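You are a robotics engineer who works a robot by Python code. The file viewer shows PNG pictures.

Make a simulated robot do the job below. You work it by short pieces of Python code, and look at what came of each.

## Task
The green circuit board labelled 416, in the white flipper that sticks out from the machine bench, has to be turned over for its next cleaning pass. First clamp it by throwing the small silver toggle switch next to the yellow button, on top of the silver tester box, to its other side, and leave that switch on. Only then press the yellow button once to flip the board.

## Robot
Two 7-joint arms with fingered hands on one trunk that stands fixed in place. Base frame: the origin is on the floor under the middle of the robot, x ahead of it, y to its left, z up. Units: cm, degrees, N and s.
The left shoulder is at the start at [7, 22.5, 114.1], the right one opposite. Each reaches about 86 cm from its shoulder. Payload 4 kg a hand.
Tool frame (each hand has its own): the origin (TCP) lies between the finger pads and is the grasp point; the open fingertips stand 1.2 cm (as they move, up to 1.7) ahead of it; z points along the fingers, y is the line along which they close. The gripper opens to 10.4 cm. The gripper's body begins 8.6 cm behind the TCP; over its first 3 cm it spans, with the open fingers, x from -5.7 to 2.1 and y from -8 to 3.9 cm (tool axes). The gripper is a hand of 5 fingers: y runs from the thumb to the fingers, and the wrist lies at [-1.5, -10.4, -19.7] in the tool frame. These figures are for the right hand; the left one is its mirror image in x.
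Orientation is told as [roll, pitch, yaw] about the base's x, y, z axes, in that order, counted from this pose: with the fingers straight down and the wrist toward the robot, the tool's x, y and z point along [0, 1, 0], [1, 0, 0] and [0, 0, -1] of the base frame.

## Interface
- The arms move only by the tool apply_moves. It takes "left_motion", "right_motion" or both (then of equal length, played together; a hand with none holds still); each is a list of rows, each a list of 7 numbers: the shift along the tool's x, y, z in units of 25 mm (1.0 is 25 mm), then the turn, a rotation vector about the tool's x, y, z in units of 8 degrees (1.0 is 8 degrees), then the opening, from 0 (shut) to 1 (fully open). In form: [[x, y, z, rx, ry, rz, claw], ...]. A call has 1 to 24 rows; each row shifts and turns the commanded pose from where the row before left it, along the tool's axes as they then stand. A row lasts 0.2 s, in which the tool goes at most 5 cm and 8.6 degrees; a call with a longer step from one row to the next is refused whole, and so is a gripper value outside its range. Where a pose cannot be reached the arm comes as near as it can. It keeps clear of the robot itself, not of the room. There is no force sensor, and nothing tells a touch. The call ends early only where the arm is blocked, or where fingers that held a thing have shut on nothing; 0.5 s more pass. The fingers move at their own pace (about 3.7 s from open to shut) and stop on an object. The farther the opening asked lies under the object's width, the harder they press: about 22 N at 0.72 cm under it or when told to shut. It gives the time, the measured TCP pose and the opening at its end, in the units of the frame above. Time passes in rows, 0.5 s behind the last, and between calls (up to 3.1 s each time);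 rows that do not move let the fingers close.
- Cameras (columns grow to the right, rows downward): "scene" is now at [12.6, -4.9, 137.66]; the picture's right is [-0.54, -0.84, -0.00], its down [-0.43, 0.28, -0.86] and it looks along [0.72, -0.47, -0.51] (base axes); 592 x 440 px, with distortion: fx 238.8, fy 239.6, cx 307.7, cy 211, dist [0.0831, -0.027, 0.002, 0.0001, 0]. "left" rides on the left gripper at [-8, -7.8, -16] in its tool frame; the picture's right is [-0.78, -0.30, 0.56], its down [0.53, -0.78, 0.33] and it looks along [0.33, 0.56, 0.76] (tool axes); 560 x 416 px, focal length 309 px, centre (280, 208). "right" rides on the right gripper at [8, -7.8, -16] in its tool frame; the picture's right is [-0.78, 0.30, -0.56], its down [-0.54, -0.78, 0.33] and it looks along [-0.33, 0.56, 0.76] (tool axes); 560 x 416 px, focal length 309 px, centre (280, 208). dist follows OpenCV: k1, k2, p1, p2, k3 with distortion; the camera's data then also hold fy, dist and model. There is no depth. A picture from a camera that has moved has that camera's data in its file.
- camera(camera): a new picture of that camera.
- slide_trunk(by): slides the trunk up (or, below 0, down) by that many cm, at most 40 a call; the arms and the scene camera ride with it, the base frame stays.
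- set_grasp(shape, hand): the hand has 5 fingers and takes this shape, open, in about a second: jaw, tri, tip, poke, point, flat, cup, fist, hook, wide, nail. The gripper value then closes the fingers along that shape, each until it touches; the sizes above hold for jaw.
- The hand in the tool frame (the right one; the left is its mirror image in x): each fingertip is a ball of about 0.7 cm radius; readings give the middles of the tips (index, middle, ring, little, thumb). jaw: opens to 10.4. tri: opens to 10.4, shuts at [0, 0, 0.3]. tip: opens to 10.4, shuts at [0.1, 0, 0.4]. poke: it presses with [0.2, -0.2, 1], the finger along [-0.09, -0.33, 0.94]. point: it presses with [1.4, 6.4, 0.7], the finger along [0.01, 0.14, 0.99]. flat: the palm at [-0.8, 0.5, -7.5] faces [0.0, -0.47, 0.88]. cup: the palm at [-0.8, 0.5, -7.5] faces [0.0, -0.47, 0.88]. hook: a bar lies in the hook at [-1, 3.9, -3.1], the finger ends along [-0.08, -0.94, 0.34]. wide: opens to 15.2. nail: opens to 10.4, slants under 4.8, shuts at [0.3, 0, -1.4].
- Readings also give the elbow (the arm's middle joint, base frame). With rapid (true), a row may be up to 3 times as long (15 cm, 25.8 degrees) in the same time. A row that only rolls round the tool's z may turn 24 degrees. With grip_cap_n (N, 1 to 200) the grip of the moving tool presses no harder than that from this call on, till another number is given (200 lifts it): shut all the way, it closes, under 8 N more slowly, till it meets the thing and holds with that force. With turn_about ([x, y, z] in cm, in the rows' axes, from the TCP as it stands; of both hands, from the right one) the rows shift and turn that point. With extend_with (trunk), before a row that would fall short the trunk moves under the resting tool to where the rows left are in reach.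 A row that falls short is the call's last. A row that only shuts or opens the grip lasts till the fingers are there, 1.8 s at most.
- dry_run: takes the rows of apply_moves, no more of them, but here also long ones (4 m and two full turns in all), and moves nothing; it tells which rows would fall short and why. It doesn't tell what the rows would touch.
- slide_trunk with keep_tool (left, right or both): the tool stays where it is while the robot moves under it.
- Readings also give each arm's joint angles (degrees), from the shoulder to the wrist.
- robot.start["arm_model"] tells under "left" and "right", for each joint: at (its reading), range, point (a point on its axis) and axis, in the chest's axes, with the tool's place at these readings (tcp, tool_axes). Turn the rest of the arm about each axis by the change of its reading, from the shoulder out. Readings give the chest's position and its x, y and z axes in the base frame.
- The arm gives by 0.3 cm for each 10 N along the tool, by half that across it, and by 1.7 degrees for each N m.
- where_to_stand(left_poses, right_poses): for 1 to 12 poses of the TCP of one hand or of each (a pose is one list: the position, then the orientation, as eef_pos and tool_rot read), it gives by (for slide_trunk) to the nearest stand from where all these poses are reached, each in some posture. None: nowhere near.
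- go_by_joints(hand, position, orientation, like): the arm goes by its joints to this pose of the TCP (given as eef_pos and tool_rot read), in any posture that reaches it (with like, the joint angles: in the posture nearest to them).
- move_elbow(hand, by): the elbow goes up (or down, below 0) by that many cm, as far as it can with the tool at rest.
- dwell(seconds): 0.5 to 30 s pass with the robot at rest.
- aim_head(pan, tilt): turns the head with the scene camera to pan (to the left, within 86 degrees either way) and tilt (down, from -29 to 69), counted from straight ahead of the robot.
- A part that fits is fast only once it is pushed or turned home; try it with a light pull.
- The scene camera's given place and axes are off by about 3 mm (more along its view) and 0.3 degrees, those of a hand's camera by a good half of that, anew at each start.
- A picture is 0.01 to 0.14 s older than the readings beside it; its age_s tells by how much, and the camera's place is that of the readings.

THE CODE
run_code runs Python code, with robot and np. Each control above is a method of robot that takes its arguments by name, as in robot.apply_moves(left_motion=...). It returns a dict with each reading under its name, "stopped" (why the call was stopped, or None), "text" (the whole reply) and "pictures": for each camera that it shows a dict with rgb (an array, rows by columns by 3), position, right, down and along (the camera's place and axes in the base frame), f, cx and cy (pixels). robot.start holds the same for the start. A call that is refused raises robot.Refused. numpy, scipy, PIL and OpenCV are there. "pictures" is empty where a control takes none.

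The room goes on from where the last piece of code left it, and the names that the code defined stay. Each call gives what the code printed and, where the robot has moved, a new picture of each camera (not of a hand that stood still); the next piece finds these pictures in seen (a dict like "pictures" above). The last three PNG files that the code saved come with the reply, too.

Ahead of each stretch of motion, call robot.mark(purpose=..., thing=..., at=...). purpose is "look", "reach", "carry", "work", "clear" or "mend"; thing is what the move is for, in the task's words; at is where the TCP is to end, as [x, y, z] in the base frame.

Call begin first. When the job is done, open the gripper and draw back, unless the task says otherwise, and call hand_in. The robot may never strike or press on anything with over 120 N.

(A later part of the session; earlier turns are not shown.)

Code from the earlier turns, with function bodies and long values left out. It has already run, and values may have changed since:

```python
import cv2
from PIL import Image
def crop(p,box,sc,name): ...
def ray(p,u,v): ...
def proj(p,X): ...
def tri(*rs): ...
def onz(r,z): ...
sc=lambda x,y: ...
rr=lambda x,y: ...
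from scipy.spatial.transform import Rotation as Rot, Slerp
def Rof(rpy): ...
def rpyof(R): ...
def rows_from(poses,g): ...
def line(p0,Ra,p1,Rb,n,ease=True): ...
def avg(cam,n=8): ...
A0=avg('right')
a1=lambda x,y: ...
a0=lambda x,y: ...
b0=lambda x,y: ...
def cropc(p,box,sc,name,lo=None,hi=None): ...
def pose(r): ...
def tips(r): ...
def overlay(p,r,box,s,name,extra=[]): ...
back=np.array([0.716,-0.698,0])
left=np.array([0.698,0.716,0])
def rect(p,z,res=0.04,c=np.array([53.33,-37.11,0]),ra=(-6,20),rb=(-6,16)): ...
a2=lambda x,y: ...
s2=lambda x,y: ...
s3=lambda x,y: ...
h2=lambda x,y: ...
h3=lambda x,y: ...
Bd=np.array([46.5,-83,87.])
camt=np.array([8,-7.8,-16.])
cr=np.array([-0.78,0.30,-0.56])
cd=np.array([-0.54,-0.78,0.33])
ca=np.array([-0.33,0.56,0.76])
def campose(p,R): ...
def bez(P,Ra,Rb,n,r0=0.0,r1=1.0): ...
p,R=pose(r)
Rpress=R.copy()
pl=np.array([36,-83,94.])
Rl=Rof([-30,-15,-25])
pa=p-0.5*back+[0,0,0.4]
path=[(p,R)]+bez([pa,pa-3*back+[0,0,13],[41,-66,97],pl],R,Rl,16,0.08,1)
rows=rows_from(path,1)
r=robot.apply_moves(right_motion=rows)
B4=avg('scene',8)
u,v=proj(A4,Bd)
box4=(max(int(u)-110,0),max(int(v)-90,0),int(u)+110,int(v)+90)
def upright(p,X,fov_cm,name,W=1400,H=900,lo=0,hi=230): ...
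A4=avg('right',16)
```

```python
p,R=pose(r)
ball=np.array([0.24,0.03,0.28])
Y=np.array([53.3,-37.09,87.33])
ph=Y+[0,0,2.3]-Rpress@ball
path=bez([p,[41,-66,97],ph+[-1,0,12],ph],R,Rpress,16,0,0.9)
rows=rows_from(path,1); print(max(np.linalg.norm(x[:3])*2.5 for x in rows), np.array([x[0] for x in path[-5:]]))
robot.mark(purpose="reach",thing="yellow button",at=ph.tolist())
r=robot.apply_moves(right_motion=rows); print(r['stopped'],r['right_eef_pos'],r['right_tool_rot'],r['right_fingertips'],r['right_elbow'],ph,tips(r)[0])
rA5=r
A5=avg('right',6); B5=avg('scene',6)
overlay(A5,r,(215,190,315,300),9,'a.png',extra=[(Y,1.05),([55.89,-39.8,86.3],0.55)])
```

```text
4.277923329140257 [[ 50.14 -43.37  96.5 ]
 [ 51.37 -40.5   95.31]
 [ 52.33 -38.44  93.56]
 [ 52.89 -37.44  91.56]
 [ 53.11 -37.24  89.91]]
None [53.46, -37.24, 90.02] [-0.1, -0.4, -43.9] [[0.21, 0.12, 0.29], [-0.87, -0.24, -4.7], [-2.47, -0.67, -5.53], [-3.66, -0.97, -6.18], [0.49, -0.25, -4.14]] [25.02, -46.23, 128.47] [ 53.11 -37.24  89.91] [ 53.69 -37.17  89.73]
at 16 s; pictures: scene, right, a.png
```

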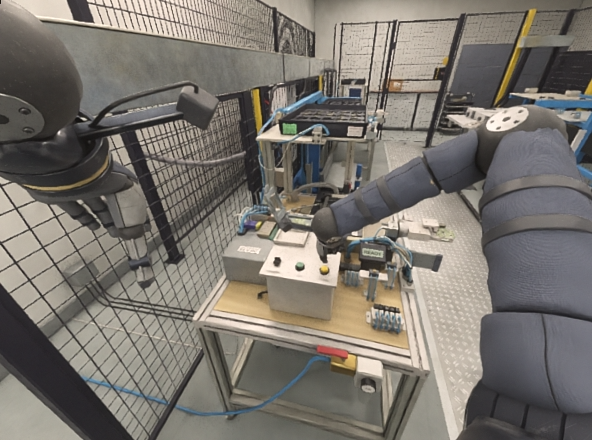

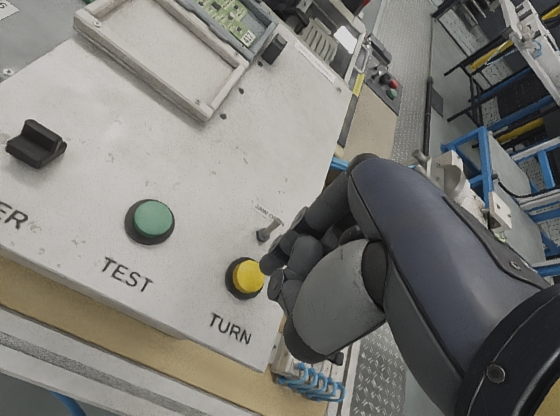

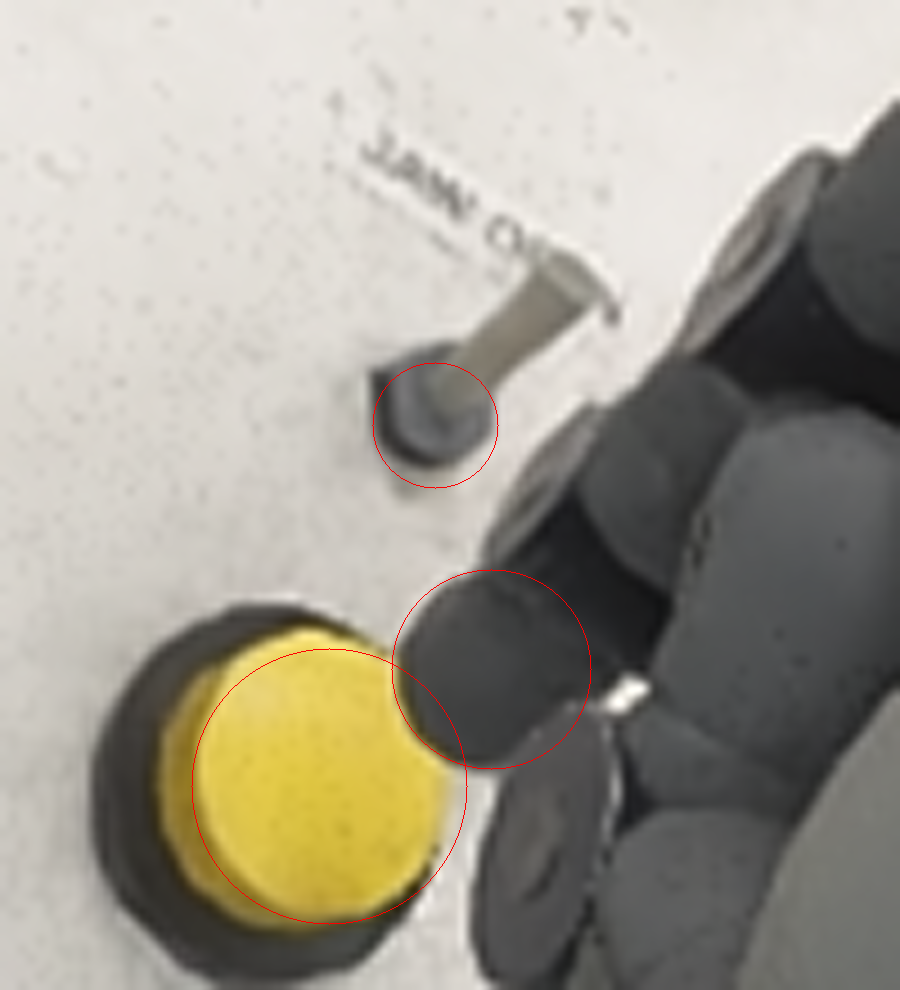

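```python
p,R=pose(r); b=tips(r)[0]
Yc=onz(ray(A5,215+322/9-.5,190+773/9-.5),87.33); print(Yc)
d=Yc-b
p1=p+[d[0],d[1],d[2]+0.7+0.3]; p2=p+[d[0],d[1],d[2]+0.7-0.55]; p3=p2+[0,0,3.0]
robot.mark(purpose="work",thing="yellow button",at=p2.tolist())
path=[(x,R) for x in (p,(p+p1)/2,p1,(p1+p2)/2,p2)]
r=robot.apply_moves(right_motion=rows_from(path,1)); print(r['stopped'],r['right_eef_pos'],r['right_fingertips'][0],p2)
A6=robot.camera(camera='right')['pictures']['right']; B6=robot.camera(camera='scene')['pictures']['scene']
robot.mark(purpose="clear",thing="yellow button",at=p3.tolist())
r=robot.apply_moves(right_motion=rows_from(line(p2,R,p3,R,3),1)); print(r['stopped'],r['right_eef_pos'],r['clock'])
B7=robot.camera(camera='scene')['pictures']['scene']
cropc(A6,(215,190,315,310),8,'a.png',0,230)
x=cropc(B6,(350,205,470,275),8,'b.png',0,255); y=cropc(B7,(350,205,470,275),8,'b.png',0,255)
Image.fromarray(np.vstack([x,y])).save('b.png')
```

```text
[ 53.42 -37.07  87.33]
None [53.23, -37.22, 87.96] [0.14, 0.03, 0.38] [ 53.18 -37.13  87.77]
None [53.12, -37.23, 90.66] 18.1
at 18 s; pictures: scene, right, a.png, b.png
```

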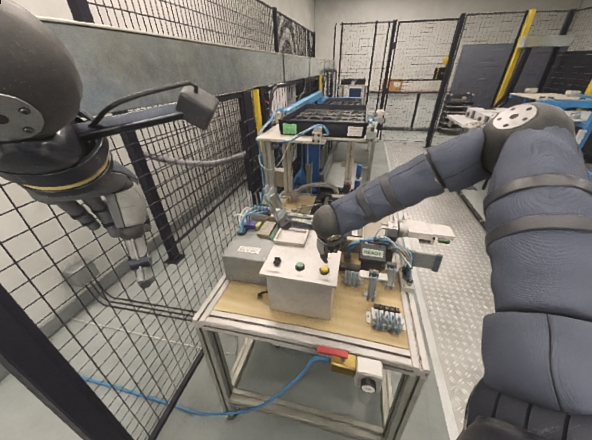

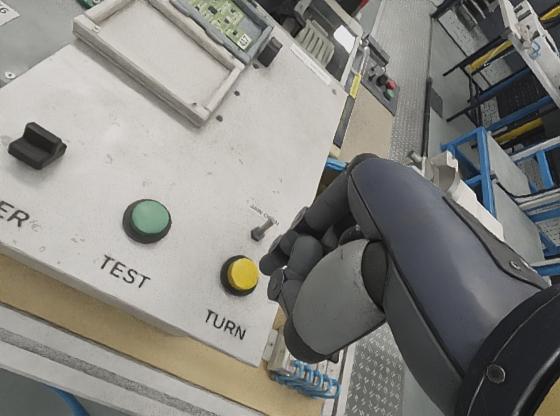

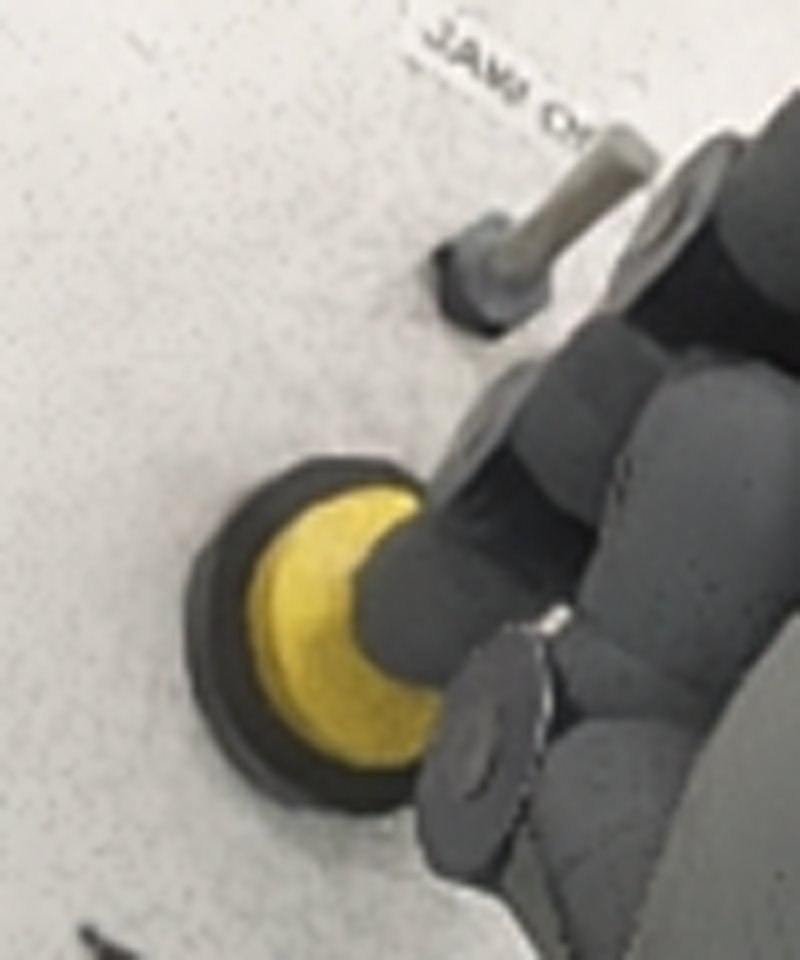

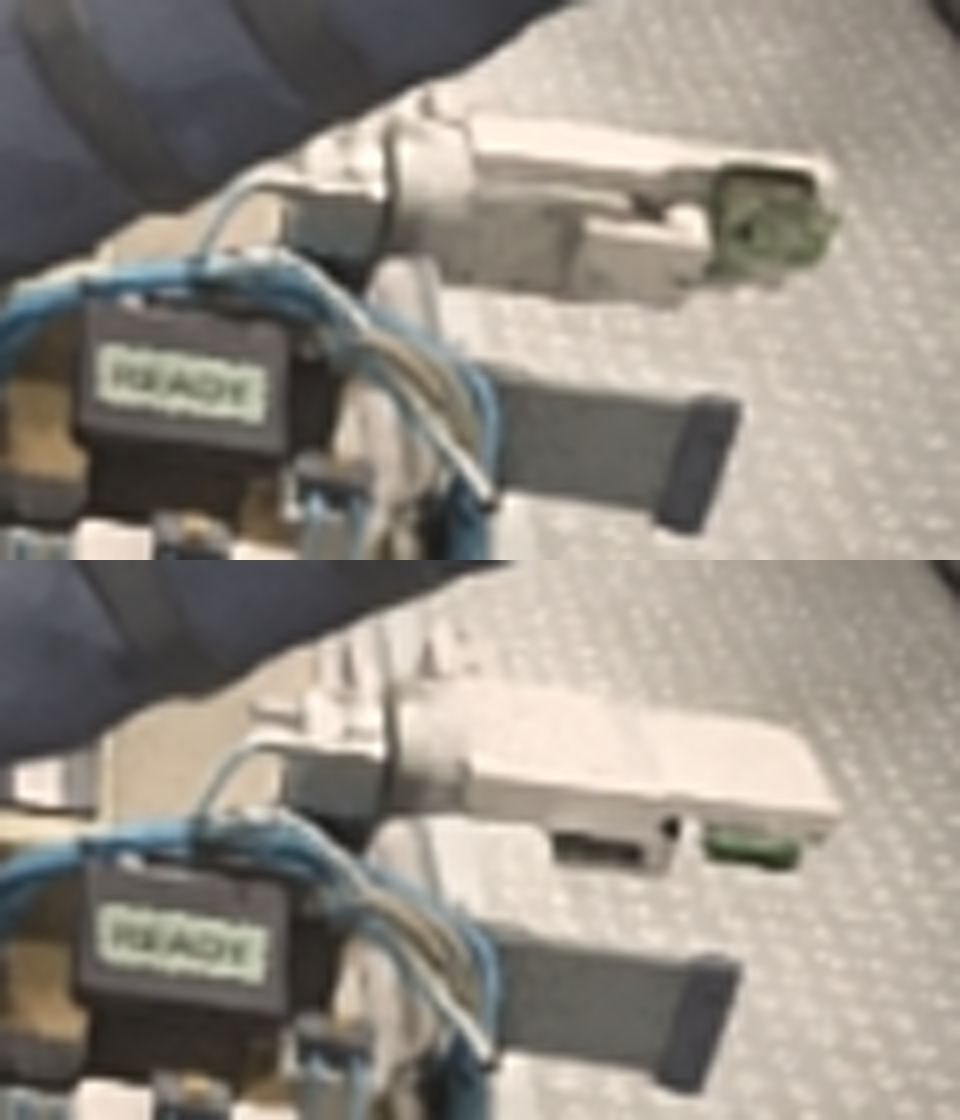

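```python
p,R=pose(r); pe=np.array([44,-38,108.])
robot.mark(purpose="clear",thing="yellow button",at=pe.tolist())
r=robot.apply_moves(right_motion=rows_from(bez([p,p+[0,0,7],pe+[4,0,-4],pe],R,R,8),1)); print(r['stopped'],r['right_eef_pos'])
r=robot.set_grasp(shape='jaw',hand='right'); print(r['right_gripper_width'],r['clock'])
A8=avg('right',4); B8=avg('scene',6)
cropc(B8,(240,190,470,340),5,'a.png',0,255)
u,v=proj(A8,Y); cropc(A8,(int(u)-110,int(v)-90,int(u)+50,int(v)+40),6,'b.png',0,230)
```

```text
None [44.11, -37.99, 108.1]
9.65 20.9
at 21 s; pictures: scene, right, a.png, b.png
```

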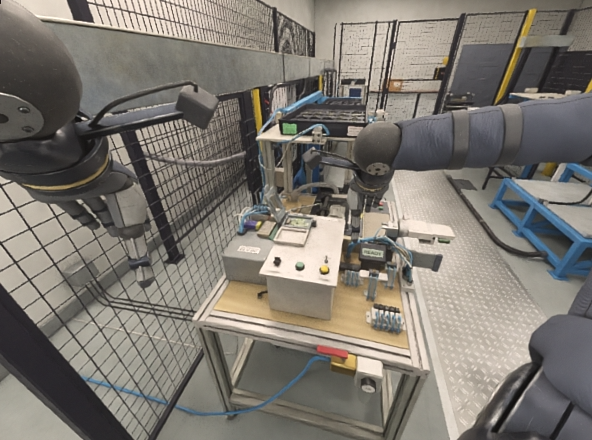

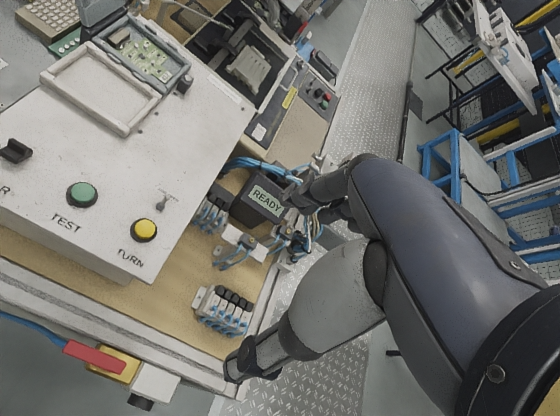

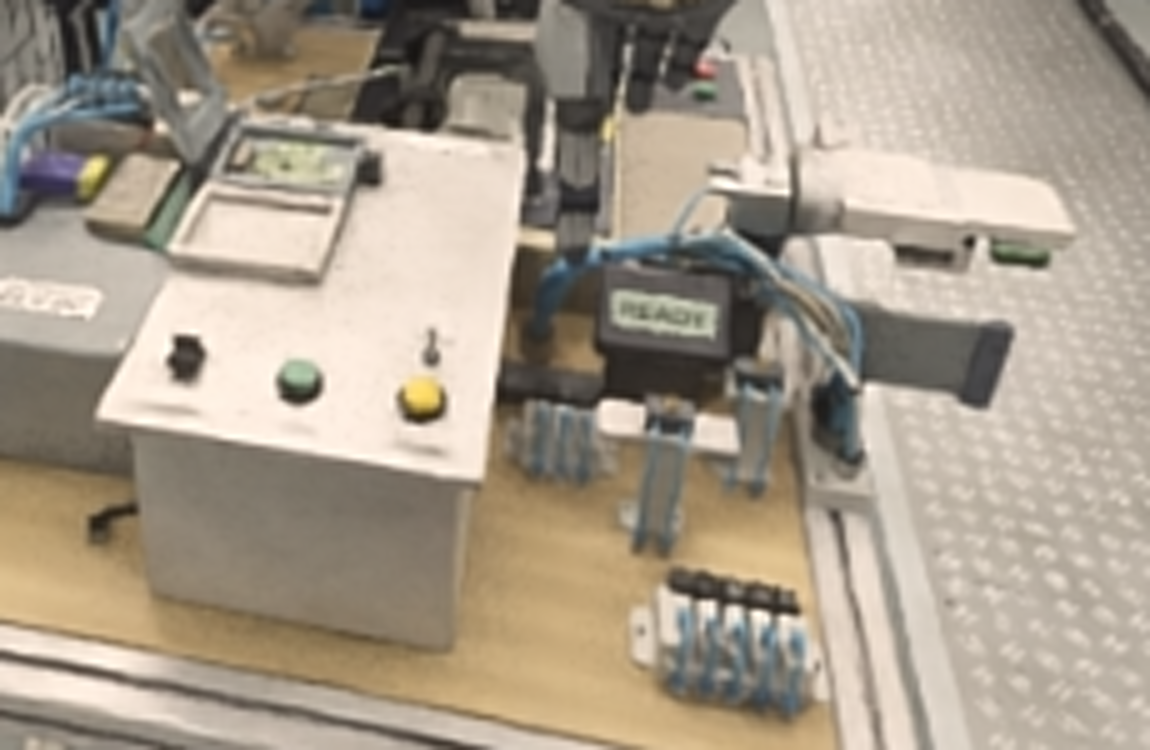

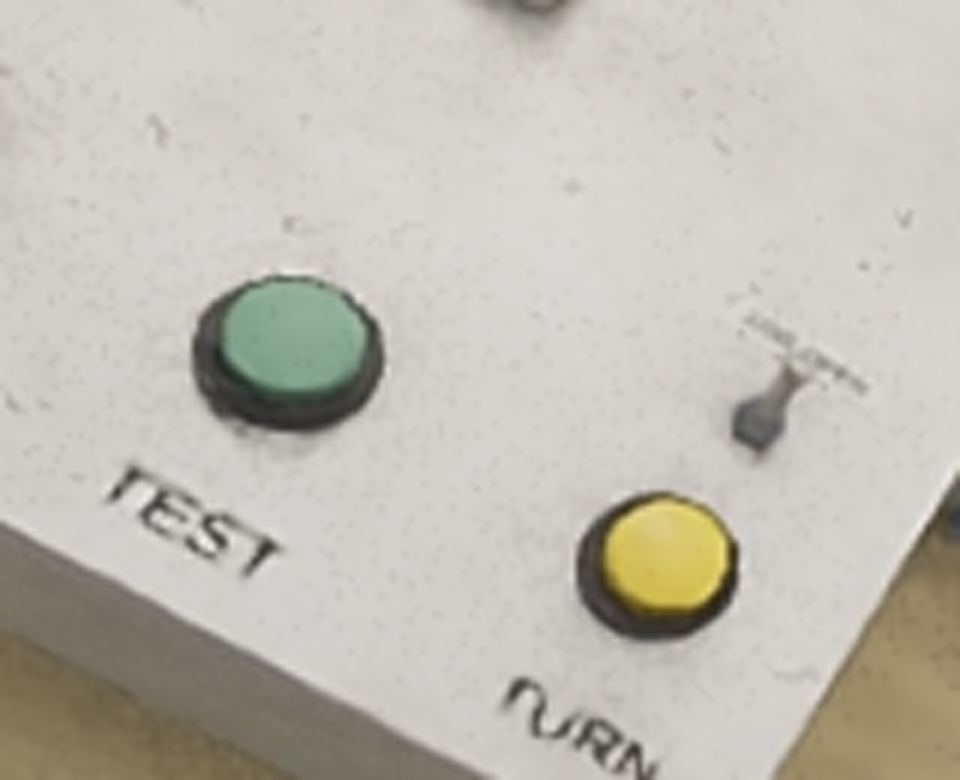

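Request:
hand_in()

```text
Handed in.
```

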